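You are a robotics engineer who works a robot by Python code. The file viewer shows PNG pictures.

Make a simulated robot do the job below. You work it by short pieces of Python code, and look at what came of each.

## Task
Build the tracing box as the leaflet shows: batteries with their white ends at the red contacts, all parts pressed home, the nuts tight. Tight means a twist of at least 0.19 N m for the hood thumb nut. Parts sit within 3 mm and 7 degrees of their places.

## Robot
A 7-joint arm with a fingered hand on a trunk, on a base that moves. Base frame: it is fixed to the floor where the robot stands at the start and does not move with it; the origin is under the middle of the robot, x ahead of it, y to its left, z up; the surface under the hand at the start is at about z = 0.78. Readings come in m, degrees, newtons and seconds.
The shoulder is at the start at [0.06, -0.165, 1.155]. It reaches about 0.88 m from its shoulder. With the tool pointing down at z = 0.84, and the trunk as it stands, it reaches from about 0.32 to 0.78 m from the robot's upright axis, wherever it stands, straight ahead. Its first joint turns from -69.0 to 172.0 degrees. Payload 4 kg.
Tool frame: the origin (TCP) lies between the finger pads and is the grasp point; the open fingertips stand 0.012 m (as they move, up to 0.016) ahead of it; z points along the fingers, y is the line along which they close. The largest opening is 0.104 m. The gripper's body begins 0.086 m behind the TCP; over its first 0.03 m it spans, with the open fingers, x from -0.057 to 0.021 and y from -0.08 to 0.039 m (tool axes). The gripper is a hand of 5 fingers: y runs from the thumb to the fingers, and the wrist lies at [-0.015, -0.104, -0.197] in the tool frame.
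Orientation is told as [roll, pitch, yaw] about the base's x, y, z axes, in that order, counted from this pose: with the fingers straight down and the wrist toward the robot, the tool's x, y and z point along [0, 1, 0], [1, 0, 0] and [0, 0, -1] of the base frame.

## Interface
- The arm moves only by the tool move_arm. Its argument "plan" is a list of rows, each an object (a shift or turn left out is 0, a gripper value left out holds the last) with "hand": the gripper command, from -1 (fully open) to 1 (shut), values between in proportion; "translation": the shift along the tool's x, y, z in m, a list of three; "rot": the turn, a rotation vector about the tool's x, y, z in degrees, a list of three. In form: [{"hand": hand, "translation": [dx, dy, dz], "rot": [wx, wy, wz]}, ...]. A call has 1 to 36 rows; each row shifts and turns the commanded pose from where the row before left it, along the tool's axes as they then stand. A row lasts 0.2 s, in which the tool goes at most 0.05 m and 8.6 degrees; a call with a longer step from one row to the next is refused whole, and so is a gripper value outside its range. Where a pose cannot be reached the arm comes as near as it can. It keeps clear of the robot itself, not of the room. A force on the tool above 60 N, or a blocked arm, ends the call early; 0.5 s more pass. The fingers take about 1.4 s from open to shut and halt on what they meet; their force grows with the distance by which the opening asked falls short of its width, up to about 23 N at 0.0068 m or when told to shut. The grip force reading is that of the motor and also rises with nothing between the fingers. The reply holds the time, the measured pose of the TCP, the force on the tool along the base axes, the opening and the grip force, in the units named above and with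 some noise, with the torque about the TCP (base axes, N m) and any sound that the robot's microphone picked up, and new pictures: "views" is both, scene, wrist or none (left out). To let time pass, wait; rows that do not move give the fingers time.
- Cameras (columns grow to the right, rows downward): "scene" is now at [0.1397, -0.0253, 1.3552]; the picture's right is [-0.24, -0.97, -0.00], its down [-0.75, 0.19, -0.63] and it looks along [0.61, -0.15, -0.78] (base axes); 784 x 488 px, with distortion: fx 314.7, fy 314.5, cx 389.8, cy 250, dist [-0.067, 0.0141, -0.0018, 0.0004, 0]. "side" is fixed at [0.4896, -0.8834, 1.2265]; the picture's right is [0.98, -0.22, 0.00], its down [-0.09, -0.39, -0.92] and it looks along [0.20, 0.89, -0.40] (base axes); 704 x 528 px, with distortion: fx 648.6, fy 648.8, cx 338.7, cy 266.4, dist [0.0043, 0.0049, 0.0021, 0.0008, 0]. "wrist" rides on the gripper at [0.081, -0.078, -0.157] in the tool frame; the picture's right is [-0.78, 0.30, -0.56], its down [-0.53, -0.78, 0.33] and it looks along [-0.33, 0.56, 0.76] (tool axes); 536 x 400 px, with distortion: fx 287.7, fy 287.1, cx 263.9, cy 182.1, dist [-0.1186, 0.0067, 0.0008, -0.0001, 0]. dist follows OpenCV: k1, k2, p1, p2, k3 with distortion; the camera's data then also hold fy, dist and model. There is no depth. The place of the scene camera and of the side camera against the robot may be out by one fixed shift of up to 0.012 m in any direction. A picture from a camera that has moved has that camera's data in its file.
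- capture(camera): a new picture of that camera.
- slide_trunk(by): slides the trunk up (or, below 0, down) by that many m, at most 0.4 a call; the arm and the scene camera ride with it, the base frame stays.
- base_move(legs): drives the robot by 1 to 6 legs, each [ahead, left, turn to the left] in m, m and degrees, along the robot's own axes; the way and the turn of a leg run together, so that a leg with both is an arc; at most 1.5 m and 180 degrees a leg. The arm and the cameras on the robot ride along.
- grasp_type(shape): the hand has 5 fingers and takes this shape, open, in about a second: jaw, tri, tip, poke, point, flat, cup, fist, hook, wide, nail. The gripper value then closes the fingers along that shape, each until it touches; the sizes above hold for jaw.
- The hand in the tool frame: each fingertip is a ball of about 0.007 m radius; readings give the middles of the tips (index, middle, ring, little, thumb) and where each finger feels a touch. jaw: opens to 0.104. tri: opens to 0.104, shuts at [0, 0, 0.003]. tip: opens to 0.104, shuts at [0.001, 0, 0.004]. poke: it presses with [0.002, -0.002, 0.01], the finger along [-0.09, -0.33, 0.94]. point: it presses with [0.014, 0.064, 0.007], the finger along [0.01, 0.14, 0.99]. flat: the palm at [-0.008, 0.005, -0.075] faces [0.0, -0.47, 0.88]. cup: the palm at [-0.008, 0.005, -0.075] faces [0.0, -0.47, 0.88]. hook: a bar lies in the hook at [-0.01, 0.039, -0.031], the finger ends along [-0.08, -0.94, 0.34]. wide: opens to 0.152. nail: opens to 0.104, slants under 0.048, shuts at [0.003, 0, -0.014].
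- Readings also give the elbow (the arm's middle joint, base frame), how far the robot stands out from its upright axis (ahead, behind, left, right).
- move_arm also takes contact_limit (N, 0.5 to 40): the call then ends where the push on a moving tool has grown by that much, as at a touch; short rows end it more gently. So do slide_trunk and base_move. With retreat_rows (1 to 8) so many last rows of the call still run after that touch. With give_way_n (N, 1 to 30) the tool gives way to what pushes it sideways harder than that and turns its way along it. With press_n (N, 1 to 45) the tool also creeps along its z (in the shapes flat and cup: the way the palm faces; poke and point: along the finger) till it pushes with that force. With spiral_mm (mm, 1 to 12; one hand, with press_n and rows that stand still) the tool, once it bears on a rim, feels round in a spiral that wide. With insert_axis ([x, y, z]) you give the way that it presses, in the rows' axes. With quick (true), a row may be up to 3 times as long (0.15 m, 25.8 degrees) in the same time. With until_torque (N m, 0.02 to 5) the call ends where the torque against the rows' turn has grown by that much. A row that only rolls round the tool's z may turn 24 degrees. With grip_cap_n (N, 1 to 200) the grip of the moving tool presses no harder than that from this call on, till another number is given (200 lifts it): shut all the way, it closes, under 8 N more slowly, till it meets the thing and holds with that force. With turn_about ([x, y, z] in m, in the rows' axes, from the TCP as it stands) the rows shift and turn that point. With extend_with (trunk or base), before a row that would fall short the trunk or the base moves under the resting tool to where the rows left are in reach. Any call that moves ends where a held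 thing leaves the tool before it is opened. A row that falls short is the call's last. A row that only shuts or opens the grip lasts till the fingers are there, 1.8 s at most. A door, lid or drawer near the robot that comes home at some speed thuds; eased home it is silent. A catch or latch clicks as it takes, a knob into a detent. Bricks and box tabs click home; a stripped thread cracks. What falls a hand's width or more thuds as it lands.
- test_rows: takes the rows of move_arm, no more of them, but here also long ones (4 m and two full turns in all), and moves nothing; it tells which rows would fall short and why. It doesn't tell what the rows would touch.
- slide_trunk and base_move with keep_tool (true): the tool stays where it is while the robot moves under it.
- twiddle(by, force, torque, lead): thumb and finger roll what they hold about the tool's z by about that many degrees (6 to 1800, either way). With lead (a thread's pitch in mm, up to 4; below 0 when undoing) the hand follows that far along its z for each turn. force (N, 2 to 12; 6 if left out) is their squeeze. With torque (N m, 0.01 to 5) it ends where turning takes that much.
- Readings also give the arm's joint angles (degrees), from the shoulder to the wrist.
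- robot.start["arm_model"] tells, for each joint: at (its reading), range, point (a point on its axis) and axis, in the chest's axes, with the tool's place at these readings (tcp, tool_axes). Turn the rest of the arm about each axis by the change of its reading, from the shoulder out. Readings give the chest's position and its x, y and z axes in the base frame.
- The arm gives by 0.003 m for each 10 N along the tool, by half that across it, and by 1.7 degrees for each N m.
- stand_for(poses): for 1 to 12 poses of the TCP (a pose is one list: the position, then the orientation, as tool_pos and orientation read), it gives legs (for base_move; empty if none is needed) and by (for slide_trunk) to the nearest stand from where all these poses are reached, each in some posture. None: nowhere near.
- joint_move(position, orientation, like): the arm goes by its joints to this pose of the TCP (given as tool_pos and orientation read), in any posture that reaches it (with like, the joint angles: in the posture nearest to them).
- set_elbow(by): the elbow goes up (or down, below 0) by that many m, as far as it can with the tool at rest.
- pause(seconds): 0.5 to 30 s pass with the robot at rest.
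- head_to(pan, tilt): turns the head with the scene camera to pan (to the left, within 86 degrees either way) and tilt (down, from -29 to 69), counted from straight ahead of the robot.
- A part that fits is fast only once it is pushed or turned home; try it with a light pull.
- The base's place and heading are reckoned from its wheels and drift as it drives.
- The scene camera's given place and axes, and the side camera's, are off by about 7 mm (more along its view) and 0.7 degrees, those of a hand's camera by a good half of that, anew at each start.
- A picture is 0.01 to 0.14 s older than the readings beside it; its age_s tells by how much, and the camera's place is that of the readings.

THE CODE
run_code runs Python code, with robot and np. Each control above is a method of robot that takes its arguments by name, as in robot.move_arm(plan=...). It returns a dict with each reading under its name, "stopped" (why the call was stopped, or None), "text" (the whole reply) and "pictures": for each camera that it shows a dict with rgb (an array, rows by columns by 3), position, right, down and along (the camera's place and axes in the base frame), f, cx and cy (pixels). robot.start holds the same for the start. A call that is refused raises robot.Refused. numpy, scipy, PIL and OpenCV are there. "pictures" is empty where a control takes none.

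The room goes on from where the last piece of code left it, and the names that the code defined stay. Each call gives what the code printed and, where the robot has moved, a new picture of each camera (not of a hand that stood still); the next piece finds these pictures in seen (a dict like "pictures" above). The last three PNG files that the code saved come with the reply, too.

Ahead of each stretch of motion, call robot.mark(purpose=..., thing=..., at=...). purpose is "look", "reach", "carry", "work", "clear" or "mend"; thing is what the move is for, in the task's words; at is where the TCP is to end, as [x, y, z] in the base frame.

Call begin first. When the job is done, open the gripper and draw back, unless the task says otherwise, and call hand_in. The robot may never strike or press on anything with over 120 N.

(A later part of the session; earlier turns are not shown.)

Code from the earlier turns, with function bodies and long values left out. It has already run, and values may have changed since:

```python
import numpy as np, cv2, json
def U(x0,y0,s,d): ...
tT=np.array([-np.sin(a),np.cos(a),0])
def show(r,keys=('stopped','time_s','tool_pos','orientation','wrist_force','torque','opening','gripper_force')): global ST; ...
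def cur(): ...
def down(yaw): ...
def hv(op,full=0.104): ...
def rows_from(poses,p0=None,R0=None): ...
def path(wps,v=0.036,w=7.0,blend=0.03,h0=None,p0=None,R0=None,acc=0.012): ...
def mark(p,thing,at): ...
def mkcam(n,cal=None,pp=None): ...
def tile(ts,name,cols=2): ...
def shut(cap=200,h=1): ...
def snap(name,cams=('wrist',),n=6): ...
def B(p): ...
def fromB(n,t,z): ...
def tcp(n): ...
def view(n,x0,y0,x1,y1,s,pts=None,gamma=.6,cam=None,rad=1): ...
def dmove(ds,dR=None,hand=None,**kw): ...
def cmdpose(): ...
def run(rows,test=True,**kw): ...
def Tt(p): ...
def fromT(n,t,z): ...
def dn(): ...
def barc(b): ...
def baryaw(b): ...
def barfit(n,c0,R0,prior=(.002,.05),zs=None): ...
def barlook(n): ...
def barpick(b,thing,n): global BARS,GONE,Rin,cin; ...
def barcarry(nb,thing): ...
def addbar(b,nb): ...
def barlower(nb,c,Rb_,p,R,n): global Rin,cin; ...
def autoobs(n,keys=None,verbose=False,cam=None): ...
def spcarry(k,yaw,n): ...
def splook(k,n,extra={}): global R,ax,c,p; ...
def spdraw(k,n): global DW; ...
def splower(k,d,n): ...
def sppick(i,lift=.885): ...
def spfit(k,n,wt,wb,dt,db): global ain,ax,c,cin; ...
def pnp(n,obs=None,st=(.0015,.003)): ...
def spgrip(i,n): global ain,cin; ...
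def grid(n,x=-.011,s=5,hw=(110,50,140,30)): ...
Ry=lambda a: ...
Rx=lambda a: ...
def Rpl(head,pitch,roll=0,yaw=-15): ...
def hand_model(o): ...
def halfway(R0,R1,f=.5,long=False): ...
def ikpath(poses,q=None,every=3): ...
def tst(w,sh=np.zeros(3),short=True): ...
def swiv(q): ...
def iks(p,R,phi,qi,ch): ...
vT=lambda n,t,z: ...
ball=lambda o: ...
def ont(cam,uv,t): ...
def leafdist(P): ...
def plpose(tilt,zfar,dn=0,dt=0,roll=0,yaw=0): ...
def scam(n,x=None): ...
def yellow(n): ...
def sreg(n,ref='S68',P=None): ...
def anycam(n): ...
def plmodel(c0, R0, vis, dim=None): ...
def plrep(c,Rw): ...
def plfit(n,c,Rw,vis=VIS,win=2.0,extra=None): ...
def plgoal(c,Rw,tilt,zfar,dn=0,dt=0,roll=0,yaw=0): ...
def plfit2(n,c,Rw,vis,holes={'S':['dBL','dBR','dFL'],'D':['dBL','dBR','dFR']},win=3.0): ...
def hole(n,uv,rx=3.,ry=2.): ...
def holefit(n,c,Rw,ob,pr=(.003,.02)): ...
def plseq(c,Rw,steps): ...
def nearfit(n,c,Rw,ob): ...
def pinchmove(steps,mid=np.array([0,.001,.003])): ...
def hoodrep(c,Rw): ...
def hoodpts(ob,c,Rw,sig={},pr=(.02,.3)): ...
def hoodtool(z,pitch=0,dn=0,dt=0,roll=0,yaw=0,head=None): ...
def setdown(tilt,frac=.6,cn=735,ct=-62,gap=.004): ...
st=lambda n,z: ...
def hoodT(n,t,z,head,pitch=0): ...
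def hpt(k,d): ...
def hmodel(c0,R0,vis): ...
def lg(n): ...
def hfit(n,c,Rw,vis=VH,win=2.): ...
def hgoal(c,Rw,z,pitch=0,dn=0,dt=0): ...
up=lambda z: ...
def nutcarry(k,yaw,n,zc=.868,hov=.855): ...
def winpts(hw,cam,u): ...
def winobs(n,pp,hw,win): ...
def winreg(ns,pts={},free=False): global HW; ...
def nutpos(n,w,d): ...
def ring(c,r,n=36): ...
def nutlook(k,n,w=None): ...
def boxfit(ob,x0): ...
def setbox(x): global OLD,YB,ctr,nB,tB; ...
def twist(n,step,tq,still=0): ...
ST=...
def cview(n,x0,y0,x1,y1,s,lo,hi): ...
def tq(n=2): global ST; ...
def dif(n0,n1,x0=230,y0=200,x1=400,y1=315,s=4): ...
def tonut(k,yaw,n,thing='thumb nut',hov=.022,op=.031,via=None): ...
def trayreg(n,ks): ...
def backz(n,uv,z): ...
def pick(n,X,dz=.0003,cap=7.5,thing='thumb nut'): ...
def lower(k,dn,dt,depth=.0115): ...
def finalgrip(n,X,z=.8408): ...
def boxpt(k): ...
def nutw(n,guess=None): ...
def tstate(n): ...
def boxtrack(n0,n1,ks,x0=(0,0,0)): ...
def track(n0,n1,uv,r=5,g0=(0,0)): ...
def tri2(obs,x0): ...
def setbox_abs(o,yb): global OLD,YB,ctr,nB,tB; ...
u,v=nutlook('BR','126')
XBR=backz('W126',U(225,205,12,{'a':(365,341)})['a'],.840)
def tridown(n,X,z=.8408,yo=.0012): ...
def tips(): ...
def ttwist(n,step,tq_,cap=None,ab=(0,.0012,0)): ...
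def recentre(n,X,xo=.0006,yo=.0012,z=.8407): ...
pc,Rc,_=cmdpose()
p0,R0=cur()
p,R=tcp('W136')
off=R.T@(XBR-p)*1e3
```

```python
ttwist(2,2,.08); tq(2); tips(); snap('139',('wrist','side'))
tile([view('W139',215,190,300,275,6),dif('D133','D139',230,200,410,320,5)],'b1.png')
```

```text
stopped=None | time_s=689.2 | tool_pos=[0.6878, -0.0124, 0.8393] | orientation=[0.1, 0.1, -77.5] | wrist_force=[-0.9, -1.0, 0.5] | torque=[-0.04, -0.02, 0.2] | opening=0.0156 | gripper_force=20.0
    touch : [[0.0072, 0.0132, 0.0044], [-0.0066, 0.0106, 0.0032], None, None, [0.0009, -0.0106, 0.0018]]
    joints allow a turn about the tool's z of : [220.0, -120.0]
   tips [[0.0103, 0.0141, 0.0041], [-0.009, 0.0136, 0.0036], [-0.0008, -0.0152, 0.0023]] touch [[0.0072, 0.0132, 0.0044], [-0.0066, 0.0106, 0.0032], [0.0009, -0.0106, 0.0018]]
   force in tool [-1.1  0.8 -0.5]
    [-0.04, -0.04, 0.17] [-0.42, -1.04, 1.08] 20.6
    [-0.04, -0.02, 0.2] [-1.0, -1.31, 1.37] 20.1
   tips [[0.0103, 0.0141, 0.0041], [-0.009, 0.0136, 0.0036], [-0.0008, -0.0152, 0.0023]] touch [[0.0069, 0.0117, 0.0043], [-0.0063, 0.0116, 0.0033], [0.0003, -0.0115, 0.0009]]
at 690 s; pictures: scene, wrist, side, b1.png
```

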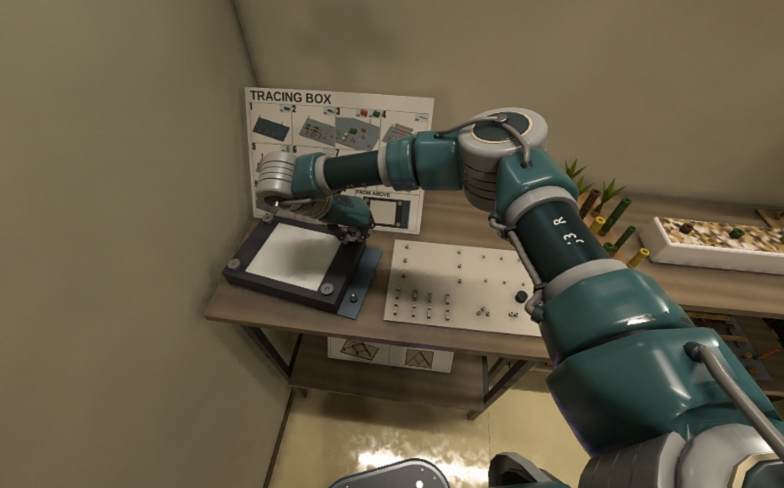

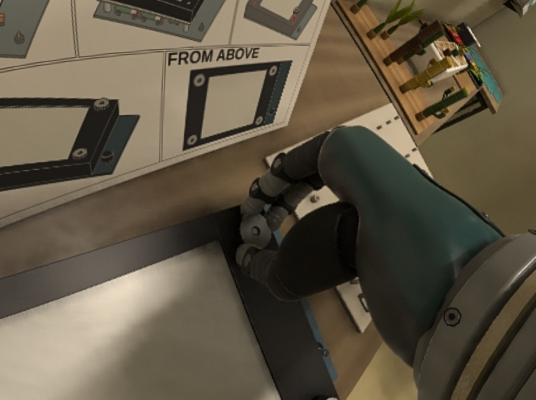

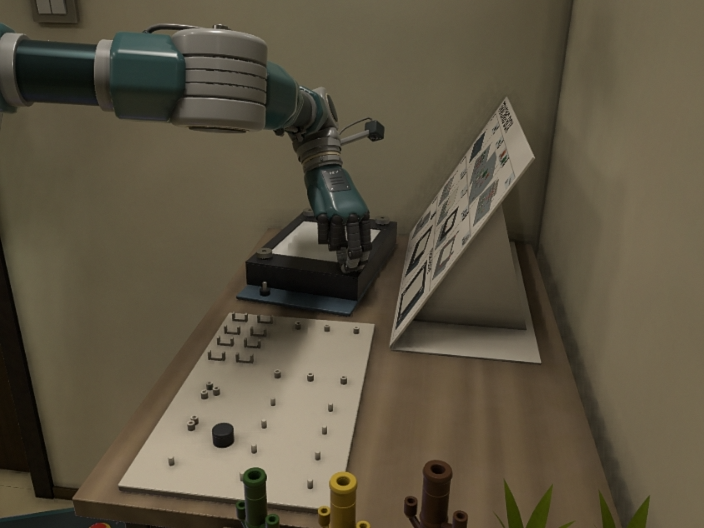

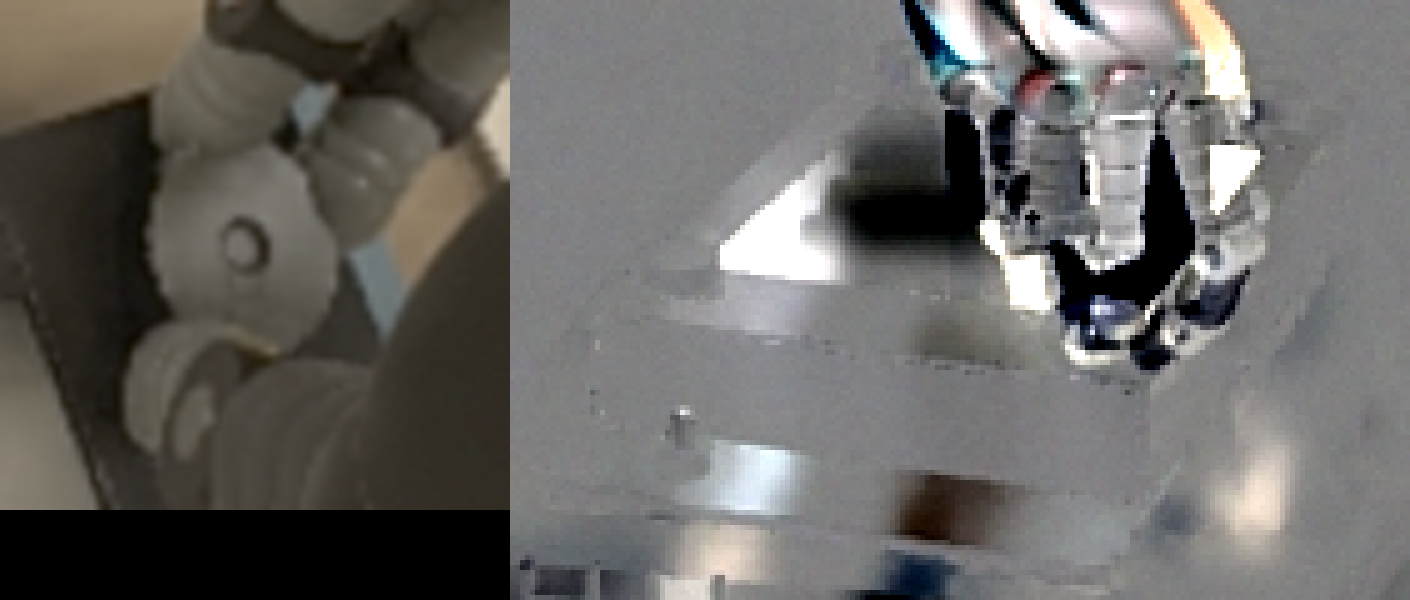

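```python
ttwist(4,2,.09,cap=200); snap('140',('wrist','side'))
tile([view('W140',215,190,300,275,8),view('D140',u-30,v-35,u+30,v+20,12)],'b1.png')
```

```text
stopped=None | time_s=691.2 | tool_pos=[0.6875, -0.0124, 0.8395] | orientation=[-0.2, 0.2, -85.3] | wrist_force=[-2.9, 0.7, -0.4] | torque=[-0.04, -0.03, 0.23] | opening=0.0152 | gripper_force=23.2
    touch : [[0.0088, 0.0119, 0.0044], [-0.0065, 0.0113, 0.003], None, None, [0.0006, -0.0108, 0.0011]]
    joints allow a turn about the tool's z of : [210.0, -130.0]
   tips [[0.0103, 0.0141, 0.0041], [-0.0078, 0.0137, 0.0027], [-0.0008, -0.0152, 0.0023]] touch [[0.0088, 0.0119, 0.0044], [-0.0065, 0.0113, 0.003], [0.0006, -0.0108, 0.0011]]
   force in tool [-2.8 -0.9  0.4]
at 691 s; pictures: scene, wrist, side, b1.png
```

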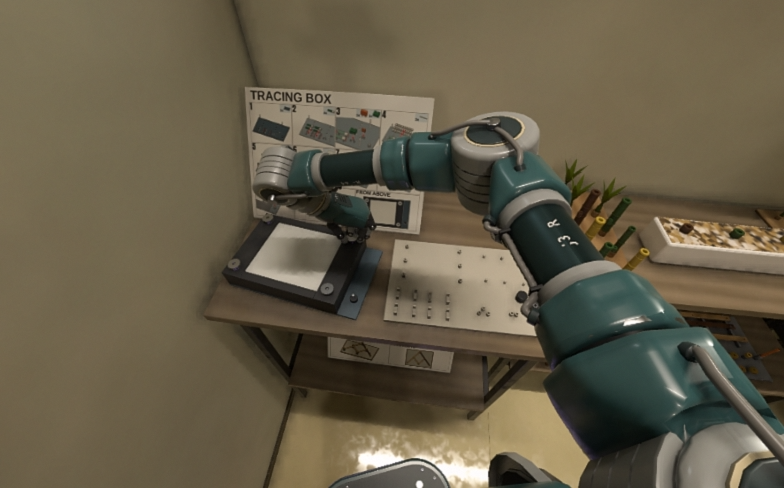

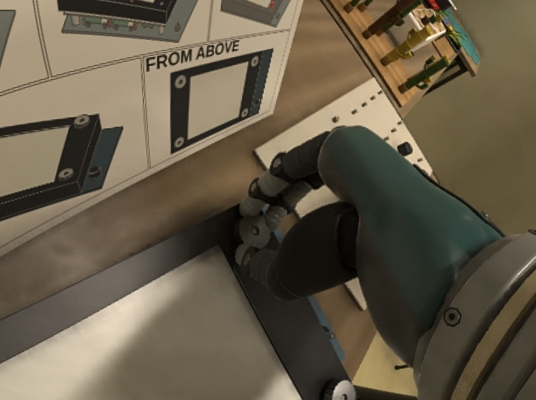

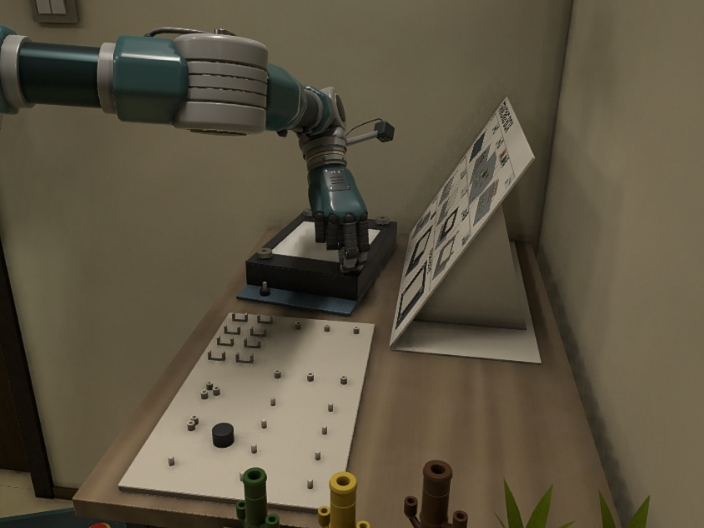

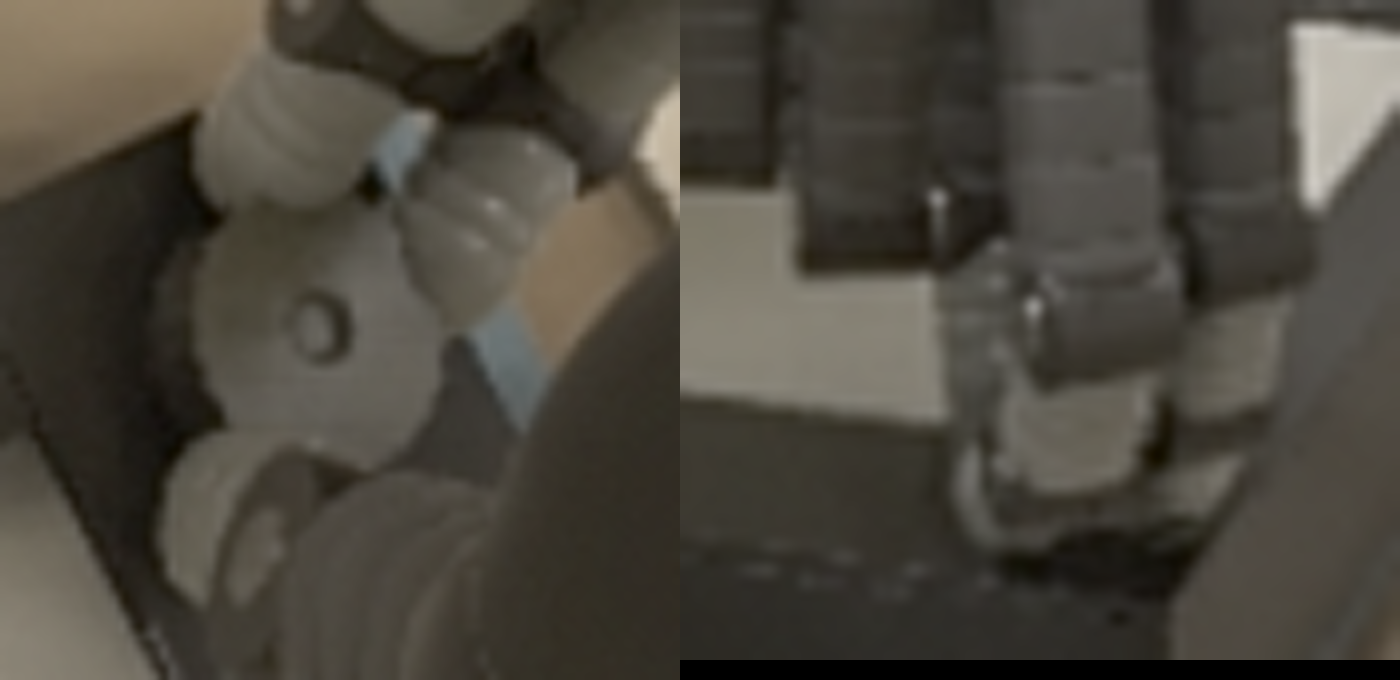

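```python
ttwist(3,2,.07); tq(2); tips(); snap('141',('wrist','side'))
tile([view('W141',215,190,300,275,6),dif('D133','D141',230,200,410,320,5)],'b1.png')
```

```text
stopped=None | time_s=692.1 | tool_pos=[0.6874, -0.0123, 0.8395] | orientation=[-0.2, 0.3, -91.5] | wrist_force=[-1.1, 0.3, 0.6] | torque=[-0.01, -0.01, 0.24] | opening=0.0152 | gripper_force=22.7
    touch : [[0.0079, 0.0127, 0.004], [-0.0052, 0.0111, 0.0034], None, None, [0.0004, -0.012, 0.0023]]
    joints allow a turn about the tool's z of : [210.0, -130.0]
   tips [[0.0103, 0.0141, 0.0041], [-0.0078, 0.0137, 0.0027], [-0.0008, -0.0152, 0.0023]] touch [[0.0079, 0.0127, 0.004], [-0.0052, 0.0111, 0.0034], [0.0004, -0.012, 0.0023]]
   force in tool [-1.1 -0.3 -0.6]
    [-0.03, -0.03, 0.21] [-0.63, 1.16, 0.21] 23.0
    [-0.03, -0.03, 0.22] [-0.81, 1.45, 0.07] 23.6
   tips [[0.0103, 0.0141, 0.0041], [-0.0078, 0.0137, 0.0027], [-0.0008, -0.0152, 0.0023]] touch [[0.0085, 0.012, 0.0045], [-0.0062, 0.0108, 0.0028], [0.0013, -0.0119, 0.0012]]
at 693 s; pictures: scene, wrist, side, b1.png
```

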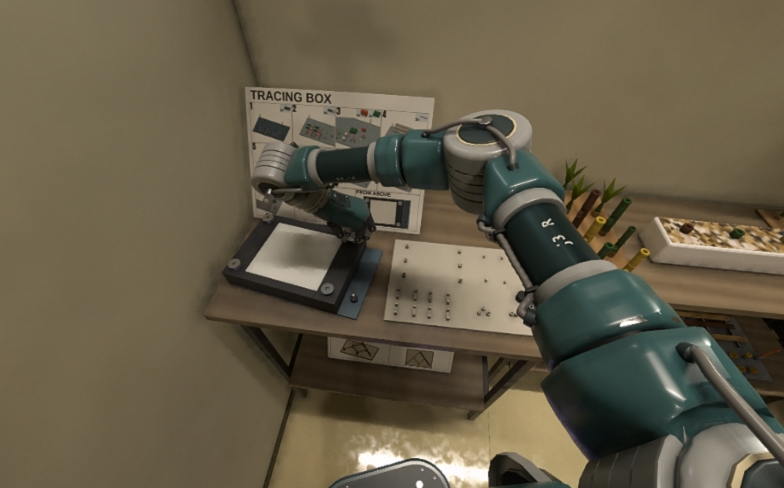

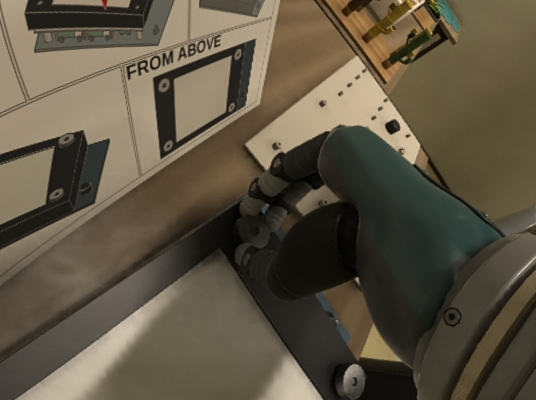

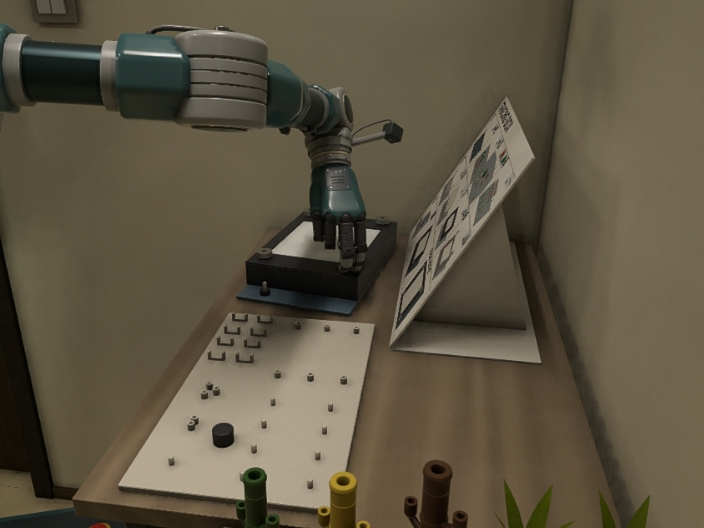

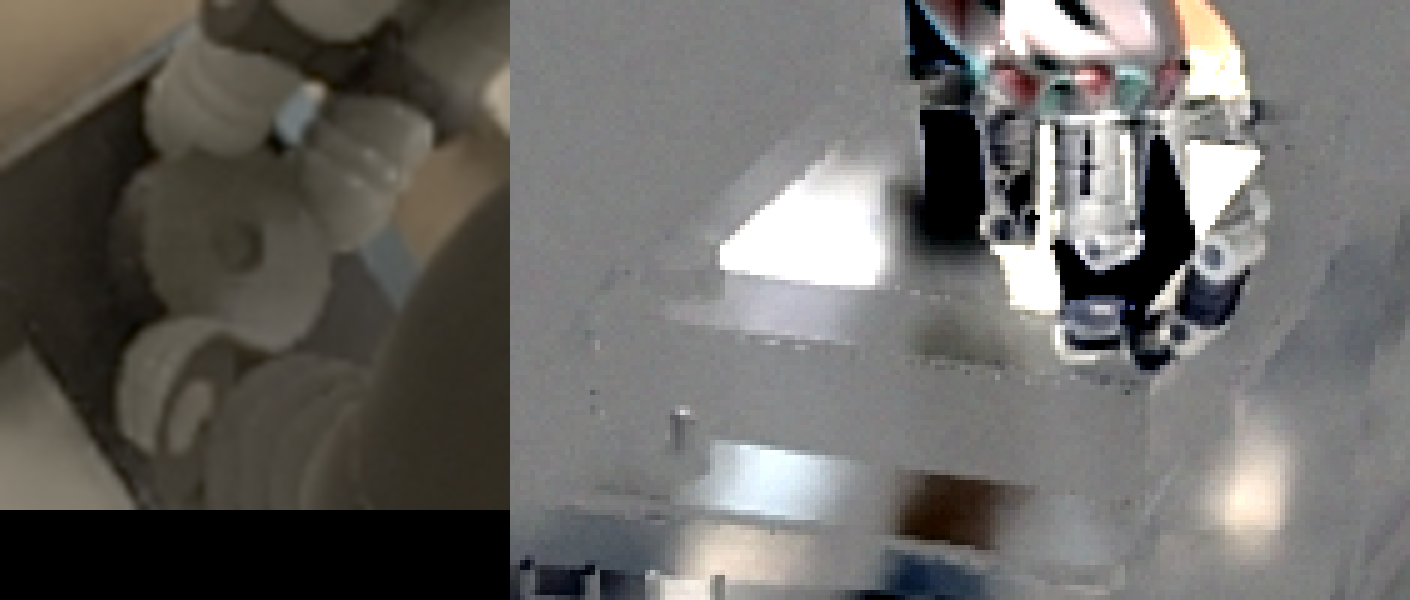

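```python
ttwist(7,2,.07); tq(2); tips(); snap('142',('wrist','side'))
tile([view('W142',215,190,300,275,6),dif('D133','D142',230,200,410,320,5)],'b1.png')
```

```text
stopped=stopped in row 5: the held thing left the tool; the commanded pose is now the measured one | time_s=694.5 | tool_pos=[0.688, -0.022, 0.8391] | orientation=[-0.1, -0.4, -99.4] | wrist_force=[-2.1, -6.7, 0.5] | torque=[-0.02, 0.04, 0.05] | opening=0.0051 | gripper_force=23.1
    touch : [None, [-0.0076, 0.0021, 0.0016], None, None, None]
    joints allow a turn about the tool's z of : [200.0, -140.0]
    stopped in row 5 : the held thing left the tool; the commanded pose is now the measured one
   tips [[0.0079, 0.0057, 0.0024], [-0.01, 0.0044, 0.0017], [0.0133, 0.0039, -0.0043]] touch [None, [-0.0076, 0.0021, 0.0016], None]
   force in tool [-1.   7.  -0.4]
    [-0.02, -0.01, 0.06] [-3.31, -7.69, 0.43] 22.7
    [0.03, 0.01, 0.03] [-2.05, -8.6, 0.12] 23.5
   tips [[0.0026, 0.0028, 0.0023], [-0.0082, 0.001, 0.001], [0.0114, 0.0083, -0.0052]] touch [[0.0046, 0.0051, -0.0014], [-0.0073, 0.001, 0.0013], None]
at 696 s; pictures: scene, wrist, side, b1.png
```

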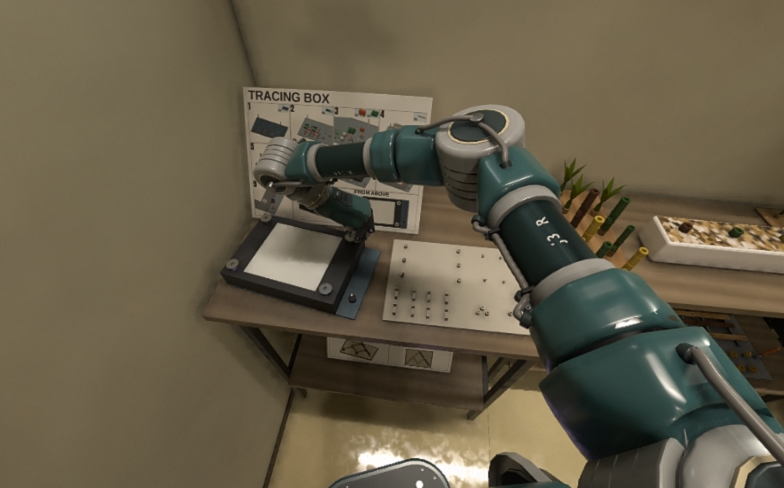

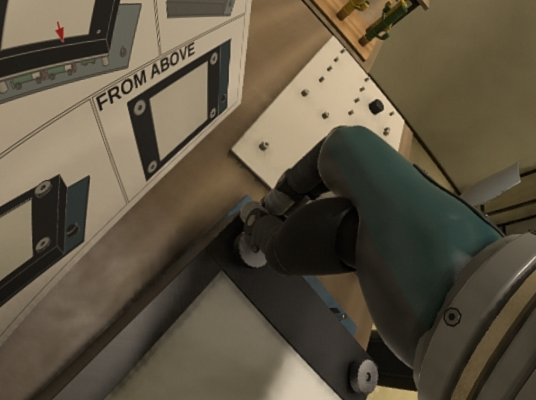

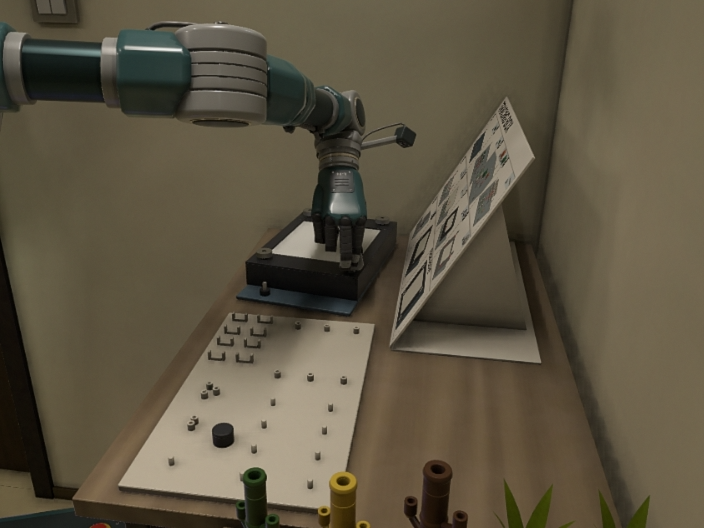

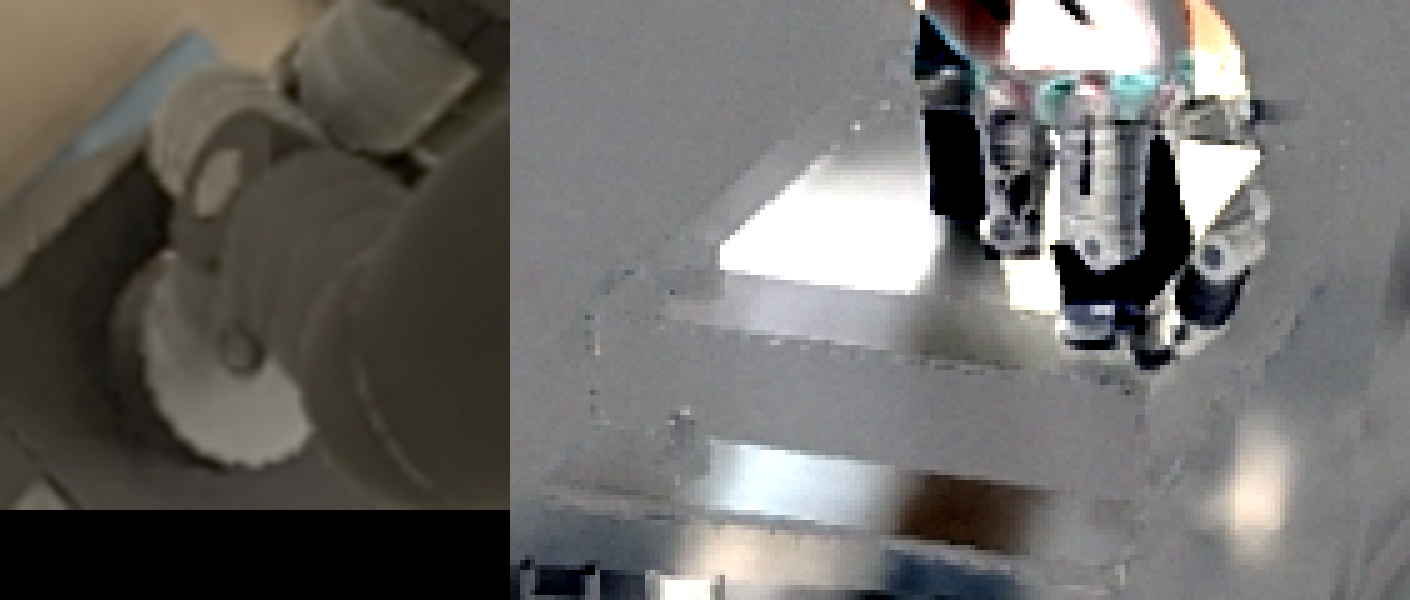

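```python
pc,Rc,_=cmdpose()
XBL=fromB(68.3,102.7,840); XFL=fromB(-67.3,103.6,840)
Rb=down(43); tg=np.r_[(XBL-Rb[:,1]*.0012-Rb[:,0]*.001)[:2]+[.0010,.0003],.856]
mark('clear','thumb nut',pc+[0,0,.025])
rows=[{'translation':[float(v) for v in Rc.T@[0,0,.005]],'hand':hv(.033)},{'translation':[float(v) for v in Rc.T@[0,0,.009]]}]
p1=pc+[0,0,.014]
mid=fromT(660,345,872)
rows2=rows_from(path([(p1+[0,0,.012],Rc),(mid,down(5)),(np.r_[tg[:2]-tT[:2]*.01,.868],Rb),(tg,Rb)],p0=p1,R0=Rc,acc=.02,blend=.025,w=8),p1,Rc)+[{'translation':[0,0,0]}]
print(len(rows+rows2))
mark('reach','thumb nut',np.r_[XBL[:2],.8405])
r=run(rows+rows2); tips()
nutw('143'); p,R=tcp('W143')
u,v=mkcam('D143').proj(XBL)[0].astype(int)
tile([view('W143',215,190,300,275,8,pts=ring(XBL,.0123,24)),dif('D133','D143',230,200,410,320,4)],'b1.png')
print('nut in tool',(R.T@(XBL-p)*1e3).round(2))
```

```text
24
stopped=None | time_s=700.6 | tool_pos=[0.7911, 0.1641, 0.8561] | orientation=[0.2, 0.0, 43.0] | wrist_force=[-0.3, 0.6, -0.5] | torque=[0.0, 0.02, 0.01] | opening=0.033 | gripper_force=0.0
    joints allow a turn about the tool's z of : [90.0, 0.0]
    B [ 69.09 101.71 856.1 ] q [88.3, 5.6, -105.2, 56.9, -90.0, 39.6, -168.6] elbow [0.5089, -0.1465, 1.1265]
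   tips [[0.0092, 0.0223, 0.0041], [-0.0096, 0.0245, 0.004], [-0.0002, -0.0247, 0.0031]] touch None
W143 n [12  1 23  0] res [0.01, 0.03, 0.0, None] pp [-0.1  0.3  0.2 -0.1 -0.1  1.9] []
tcp [ 68.85 101.91 856.25]
nut in tool [ 0.7   0.59 16.25]
at 701 s; pictures: scene, wrist, side, b1.png
```

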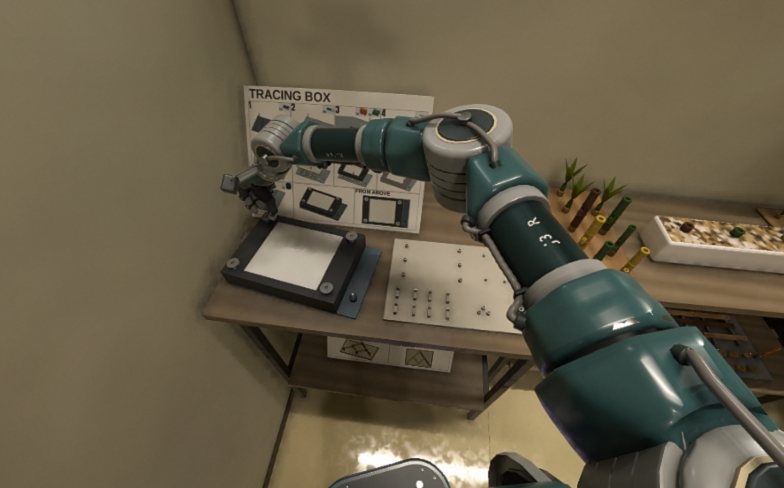

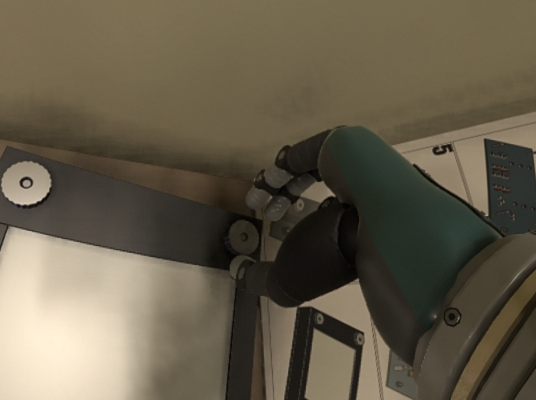

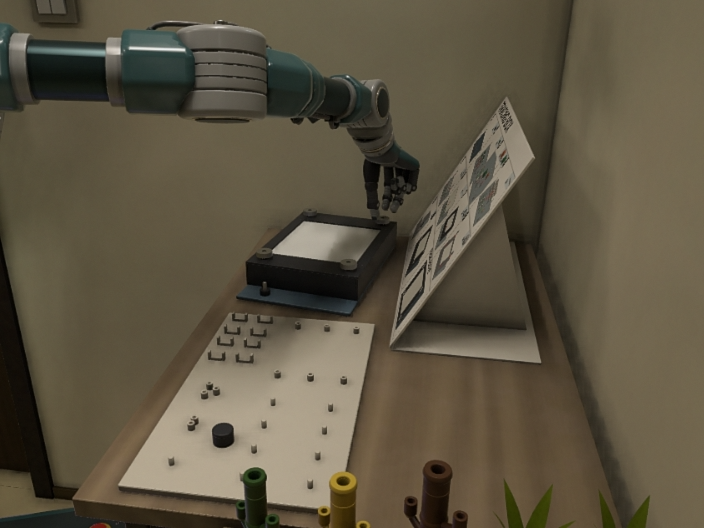

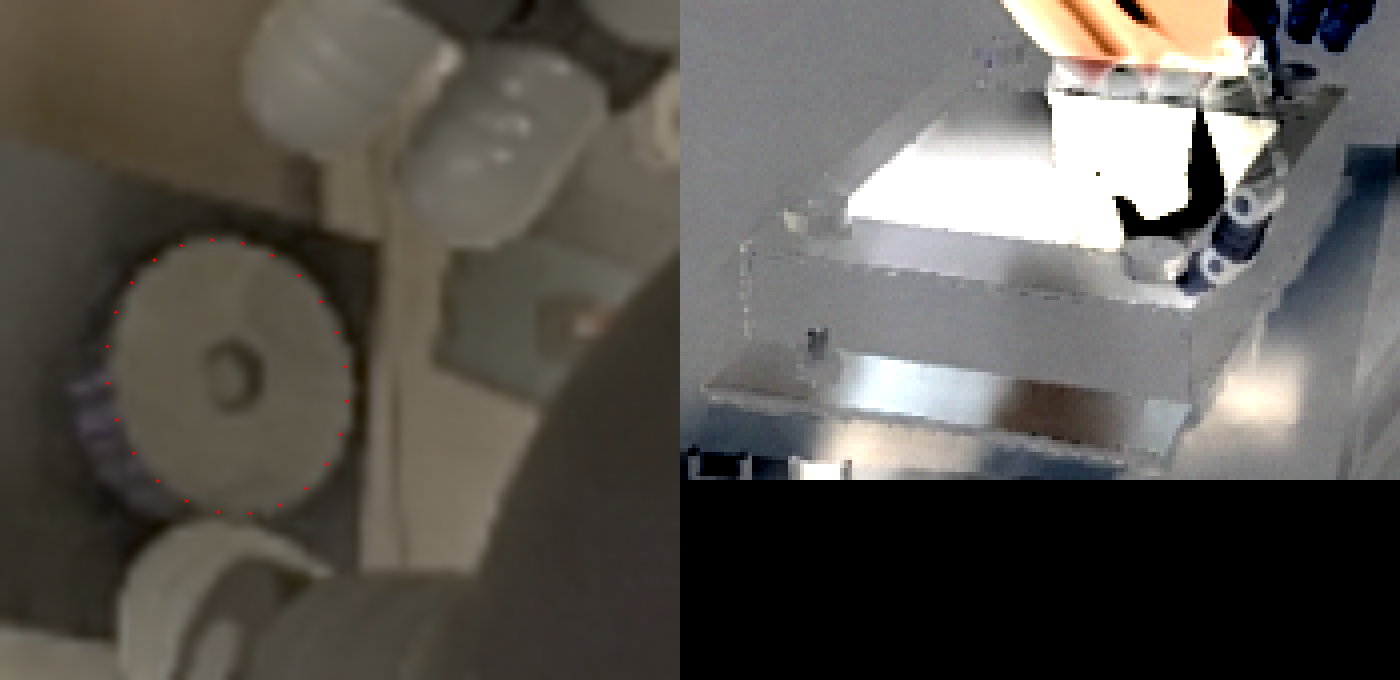

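```python
XBL=backz('W143',U(215,190,8,{'a':(233,377)})['a'],.840); print(B(XBL))
def tridown(n,X,z=.8403,xo=.001,yo=.0014):
    p,R=tcp(n); d=np.r_[(X-R[:,1]*yo-R[:,0]*xo-p)[:2],z-p[2]]; mark('reach','thumb nut',np.r_[X[:2],z])
    return dmove([d*[1,1,.35],d*[0,0,.35],d*[0,0,.2],d*[0,0,.1]],contact_limit=3)
def nutoff(n,X):
    nutw(n); p,R=tcp('W'+n); off=R.T@(X-p)*1e3; print('nut in tool',off.round(2)); return off
tridown('W143',XBL)
off=nutoff('144',XBL)
if not ST['stopped'] and abs(off[0]-1)<1.1 and abs(off[1]-1.4)<1.5:
    mark('work','thumb nut',cur()[0]); shut(20); tips()
    if ST['fingertips'][4][1]<-.0135:
        ttwist(6,2,.24)
snap('145',('wrist','side'))
tile([view('W144',215,190,300,275,8,pts=ring(XBL,.0123,24)),view('W145',215,190,300,275,8)],'b1.png')
```

```text
[ 68.62 102.52 840.  ]
stopped=None | time_s=702.1 | tool_pos=[0.7909, 0.1626, 0.8411] | orientation=[0.1, 0.0, 43.0] | wrist_force=[-1.3, 0.4, -0.3] | torque=[0.02, 0.0, -0.01] | opening=0.033 | gripper_force=0.0
    joints allow a turn about the tool's z of : [90.0, 0.0]
    B [ 69.66 100.31 841.1 ] tips [0.0092, 0.0223, 0.0041] [-0.0002, -0.0247, 0.0031]
W144 n [10  0 22  0] res [0.01, None, 0.0, None] pp [-1.2  1.1 -0.7  0.3 -0.3  0.8] []
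tcp [ 68.05 100.62 840.37]
nut in tool [0.02 1.98 0.37]
stopped=None | time_s=703.6 | tool_pos=[0.7909, 0.163, 0.841] | orientation=[0.2, 0.0, 43.0] | wrist_force=[-2.0, -1.0, 0.4] | torque=[0.02, 0.01, 0.01] | opening=0.0174 | gripper_force=20.0
    mean force : [-0.35, -0.15, 0.13]
    touch : [[0.0075, 0.0125, 0.0036], [-0.0072, 0.0106, 0.0035], None, None, [0.0004, -0.0109, 0.0027]]
    joints allow a turn about the tool's z of : [90.0, 0.0]
   tips [0.009, 0.0159, 0.0043] [-0.0002, -0.016, 0.0024]
   tips [[0.009, 0.0159, 0.0043], [-0.0089, 0.0153, 0.0033], [-0.0002, -0.016, 0.0024]] touch [[0.0075, 0.0125, 0.0036], [-0.0072, 0.0106, 0.0035], [0.0004, -0.0109, 0.0027]]
stopped=None | time_s=705.1 | tool_pos=[0.7908, 0.163, 0.841] | orientation=[0.5, -0.1, 31.3] | wrist_force=[-2.2, 0.1, -0.1] | torque=[-0.01, -0.04, 0.04] | opening=0.0169 | gripper_force=19.7
    touch : [[0.0068, 0.0126, 0.0028], [-0.0061, 0.0118, 0.0027], None, None, [-0.0002, -0.0114, 0.0025]]
    joints allow a turn about the tool's z of : [70.0, -10.0]
   tips [[0.009, 0.017, 0.003], [-0.0091, 0.0167, 0.0031], [-0.0006, -0.0169, 0.0027]] touch [[0.0068, 0.0126, 0.0028], [-0.0061, 0.0118, 0.0027], [-0.0002, -0.0114, 0.0025]]
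   force in tool [ 1.2 -1.8  0.1]
at 705 s; pictures: scene, wrist, side, b1.png
```

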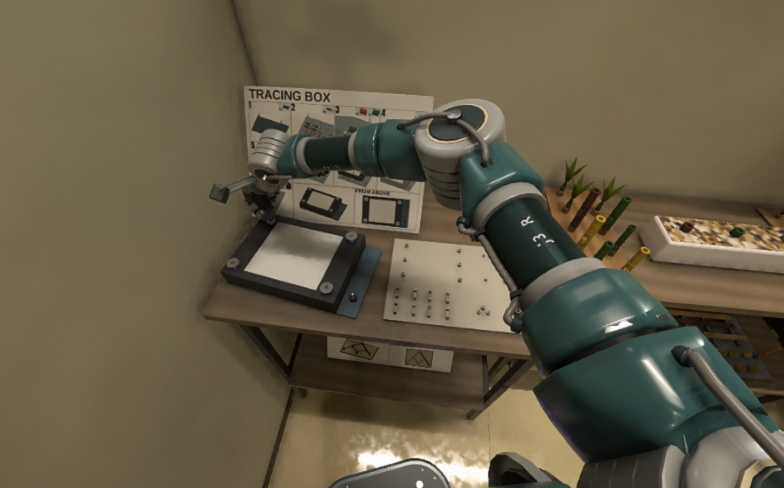

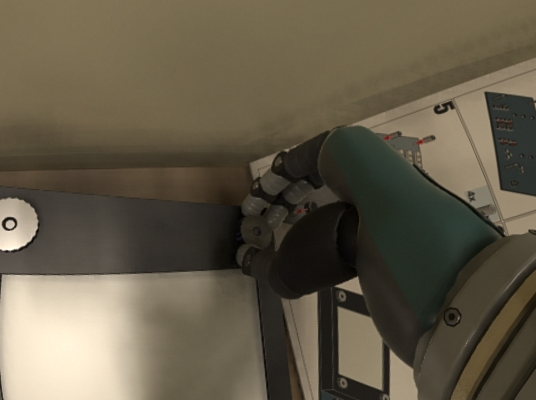

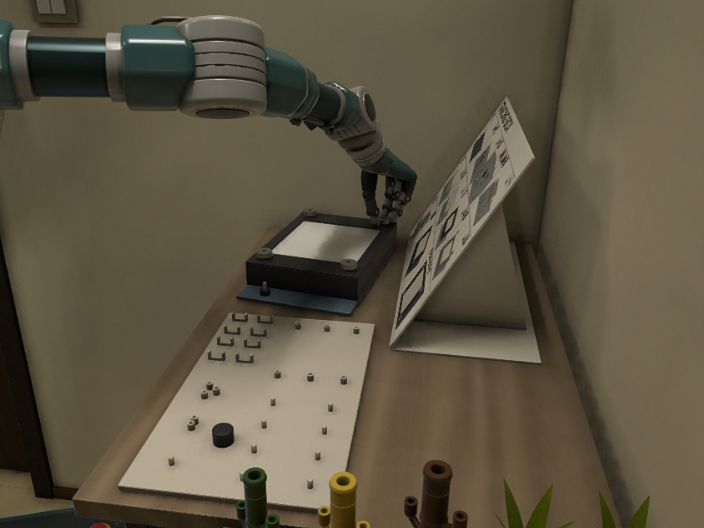

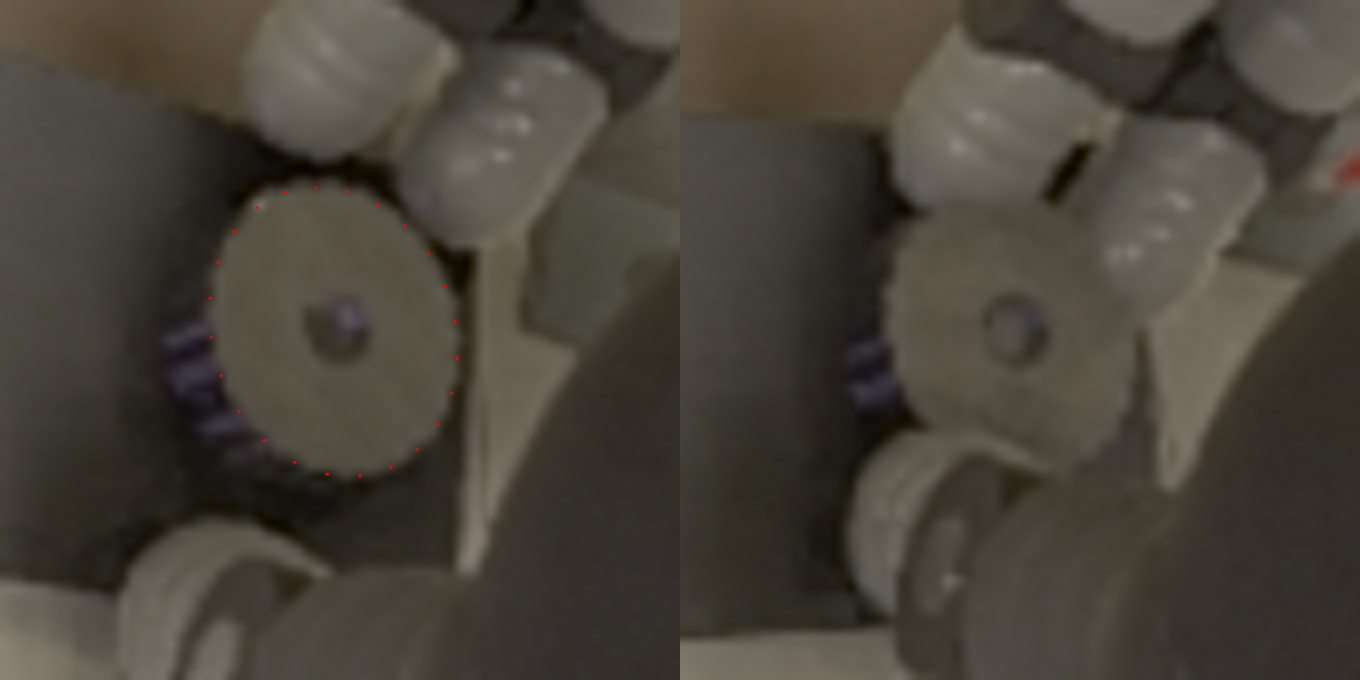

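```python
ttwist(7,2,.19); snap('146',('wrist','side'))
tile([view('W146',215,190,300,275,8),dif('D144','D146',230,200,410,320,4)],'b1.png')
```

```text
stopped=None | time_s=706.7 | tool_pos=[0.7911, 0.1635, 0.8408] | orientation=[0.5, 0.1, 17.5] | wrist_force=[-4.1, -0.9, -0.1] | torque=[0.0, 0.0, 0.03] | opening=0.0164 | gripper_force=19.8
    touch : [[0.007, 0.0122, 0.0038], [-0.0068, 0.0109, 0.0033], None, None, [0.0, -0.0109, 0.0024]]
    joints allow a turn about the tool's z of : [60.0, -20.0]
   tips [[0.0078, 0.0163, 0.0039], [-0.0085, 0.0147, 0.0026], [0.0005, -0.016, 0.0034]] touch [[0.007, 0.0122, 0.0038], [-0.0068, 0.0109, 0.0033], [0.0, -0.0109, 0.0024]]
   force in tool [ 0.4 -4.2  0.1]
at 707 s; pictures: scene, wrist, side, b1.png
```

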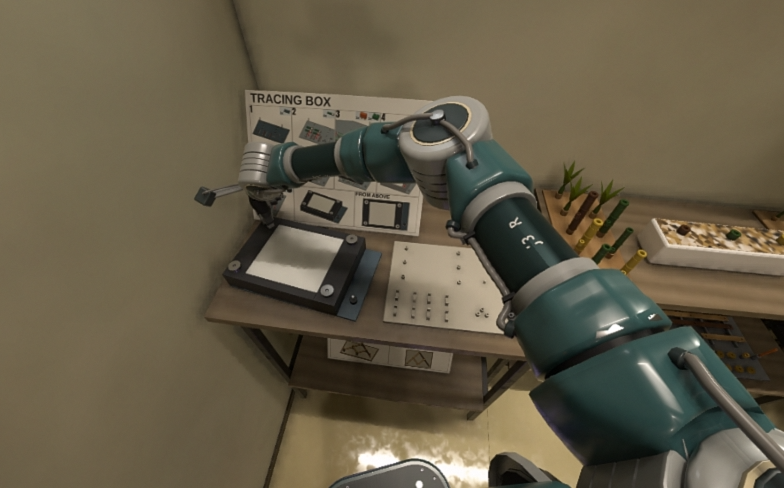

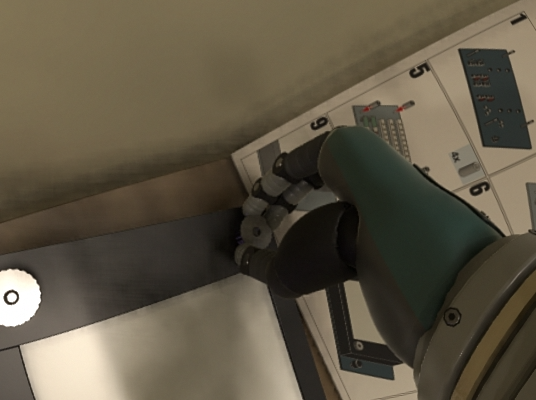

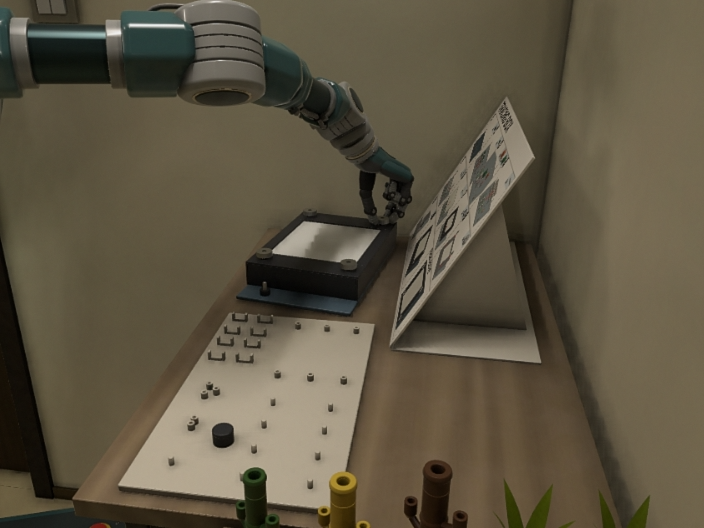

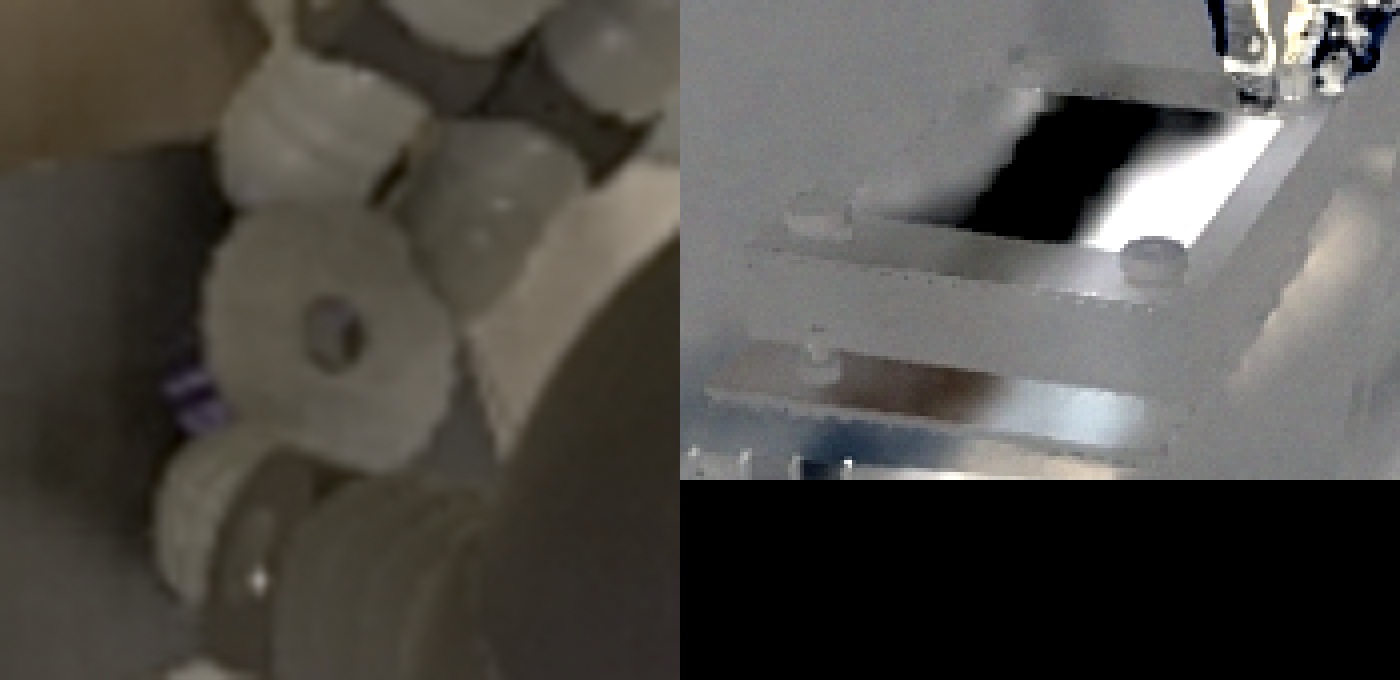

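```python
def ttwist(n,step,tq_,cap=None,ab=(0,.0012,0),sh=(0,0,0)):
    rows=[{'rot':[0,0,step],'hand':1,'translation':[float(v)/n for v in sh]} for _ in range(n)]; kw={} if cap is None else {'grip_cap_n':cap}
    r=show(robot.move_arm(plan=rows,until_torque=tq_,turn_about=list(ab),**kw)); tips()
    print('   force in tool',(cur()[1].T@np.array(r['wrist_force'])).round(1)); return r
def clear(yaw,X,op=.02):
    R=down(yaw); H=hand_model(op); P={a:(np.r_[X[:2],.8405]+R@b[0],b[1]) for a,b in H.items()}
    w={a:537-Tt(b[0])[1]-b[1]*1e3 for a,b in P.items()}; a=min(w,key=w.get)
    l={a_:float(leafdist(b[0][None]))-b[1] for a_,b in P.items()}; a2=min(l,key=l.get)
    print(yaw,'wall',a,round(w[a]),'leaf',a2,round(l[a2]*1e3))
for y in(10,0,-5): clear(y,XBL)
ttwist(6,3,.19,sh=(0,-.0008,0)); snap('147',('wrist','side'))
tile([view('W147',215,190,300,275,8),dif('D144','D147',230,200,410,320,4)],'b1.png')
```

```text
10 wall cam 40 leaf rD 29
0 wall cam 22 leaf rD 31
-5 wall cam 13 leaf rD 32
stopped=None | time_s=708.1 | tool_pos=[0.7906, 0.164, 0.8409] | orientation=[0.3, 0.0, -0.9] | wrist_force=[0.1, -1.6, 0.1] | torque=[-0.01, -0.05, 0.05] | opening=0.0162 | gripper_force=19.8
    touch : [[0.007, 0.0119, 0.0034], [-0.0075, 0.0123, 0.0043], None, None, [-0.0001, -0.0111, 0.0029]]
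    joints allow a turn about the tool's z of : [40.0, -40.0]
   tips [[0.0078, 0.0163, 0.0039], [-0.0091, 0.0143, 0.0039], [0.0005, -0.016, 0.0034]] touch [[0.007, 0.0119, 0.0034], [-0.0075, 0.0123, 0.0043], [-0.0001, -0.0111, 0.0029]]
   force in tool [-1.6  0.1 -0.1]
at 708 s; pictures: scene, wrist, side, b1.png
```

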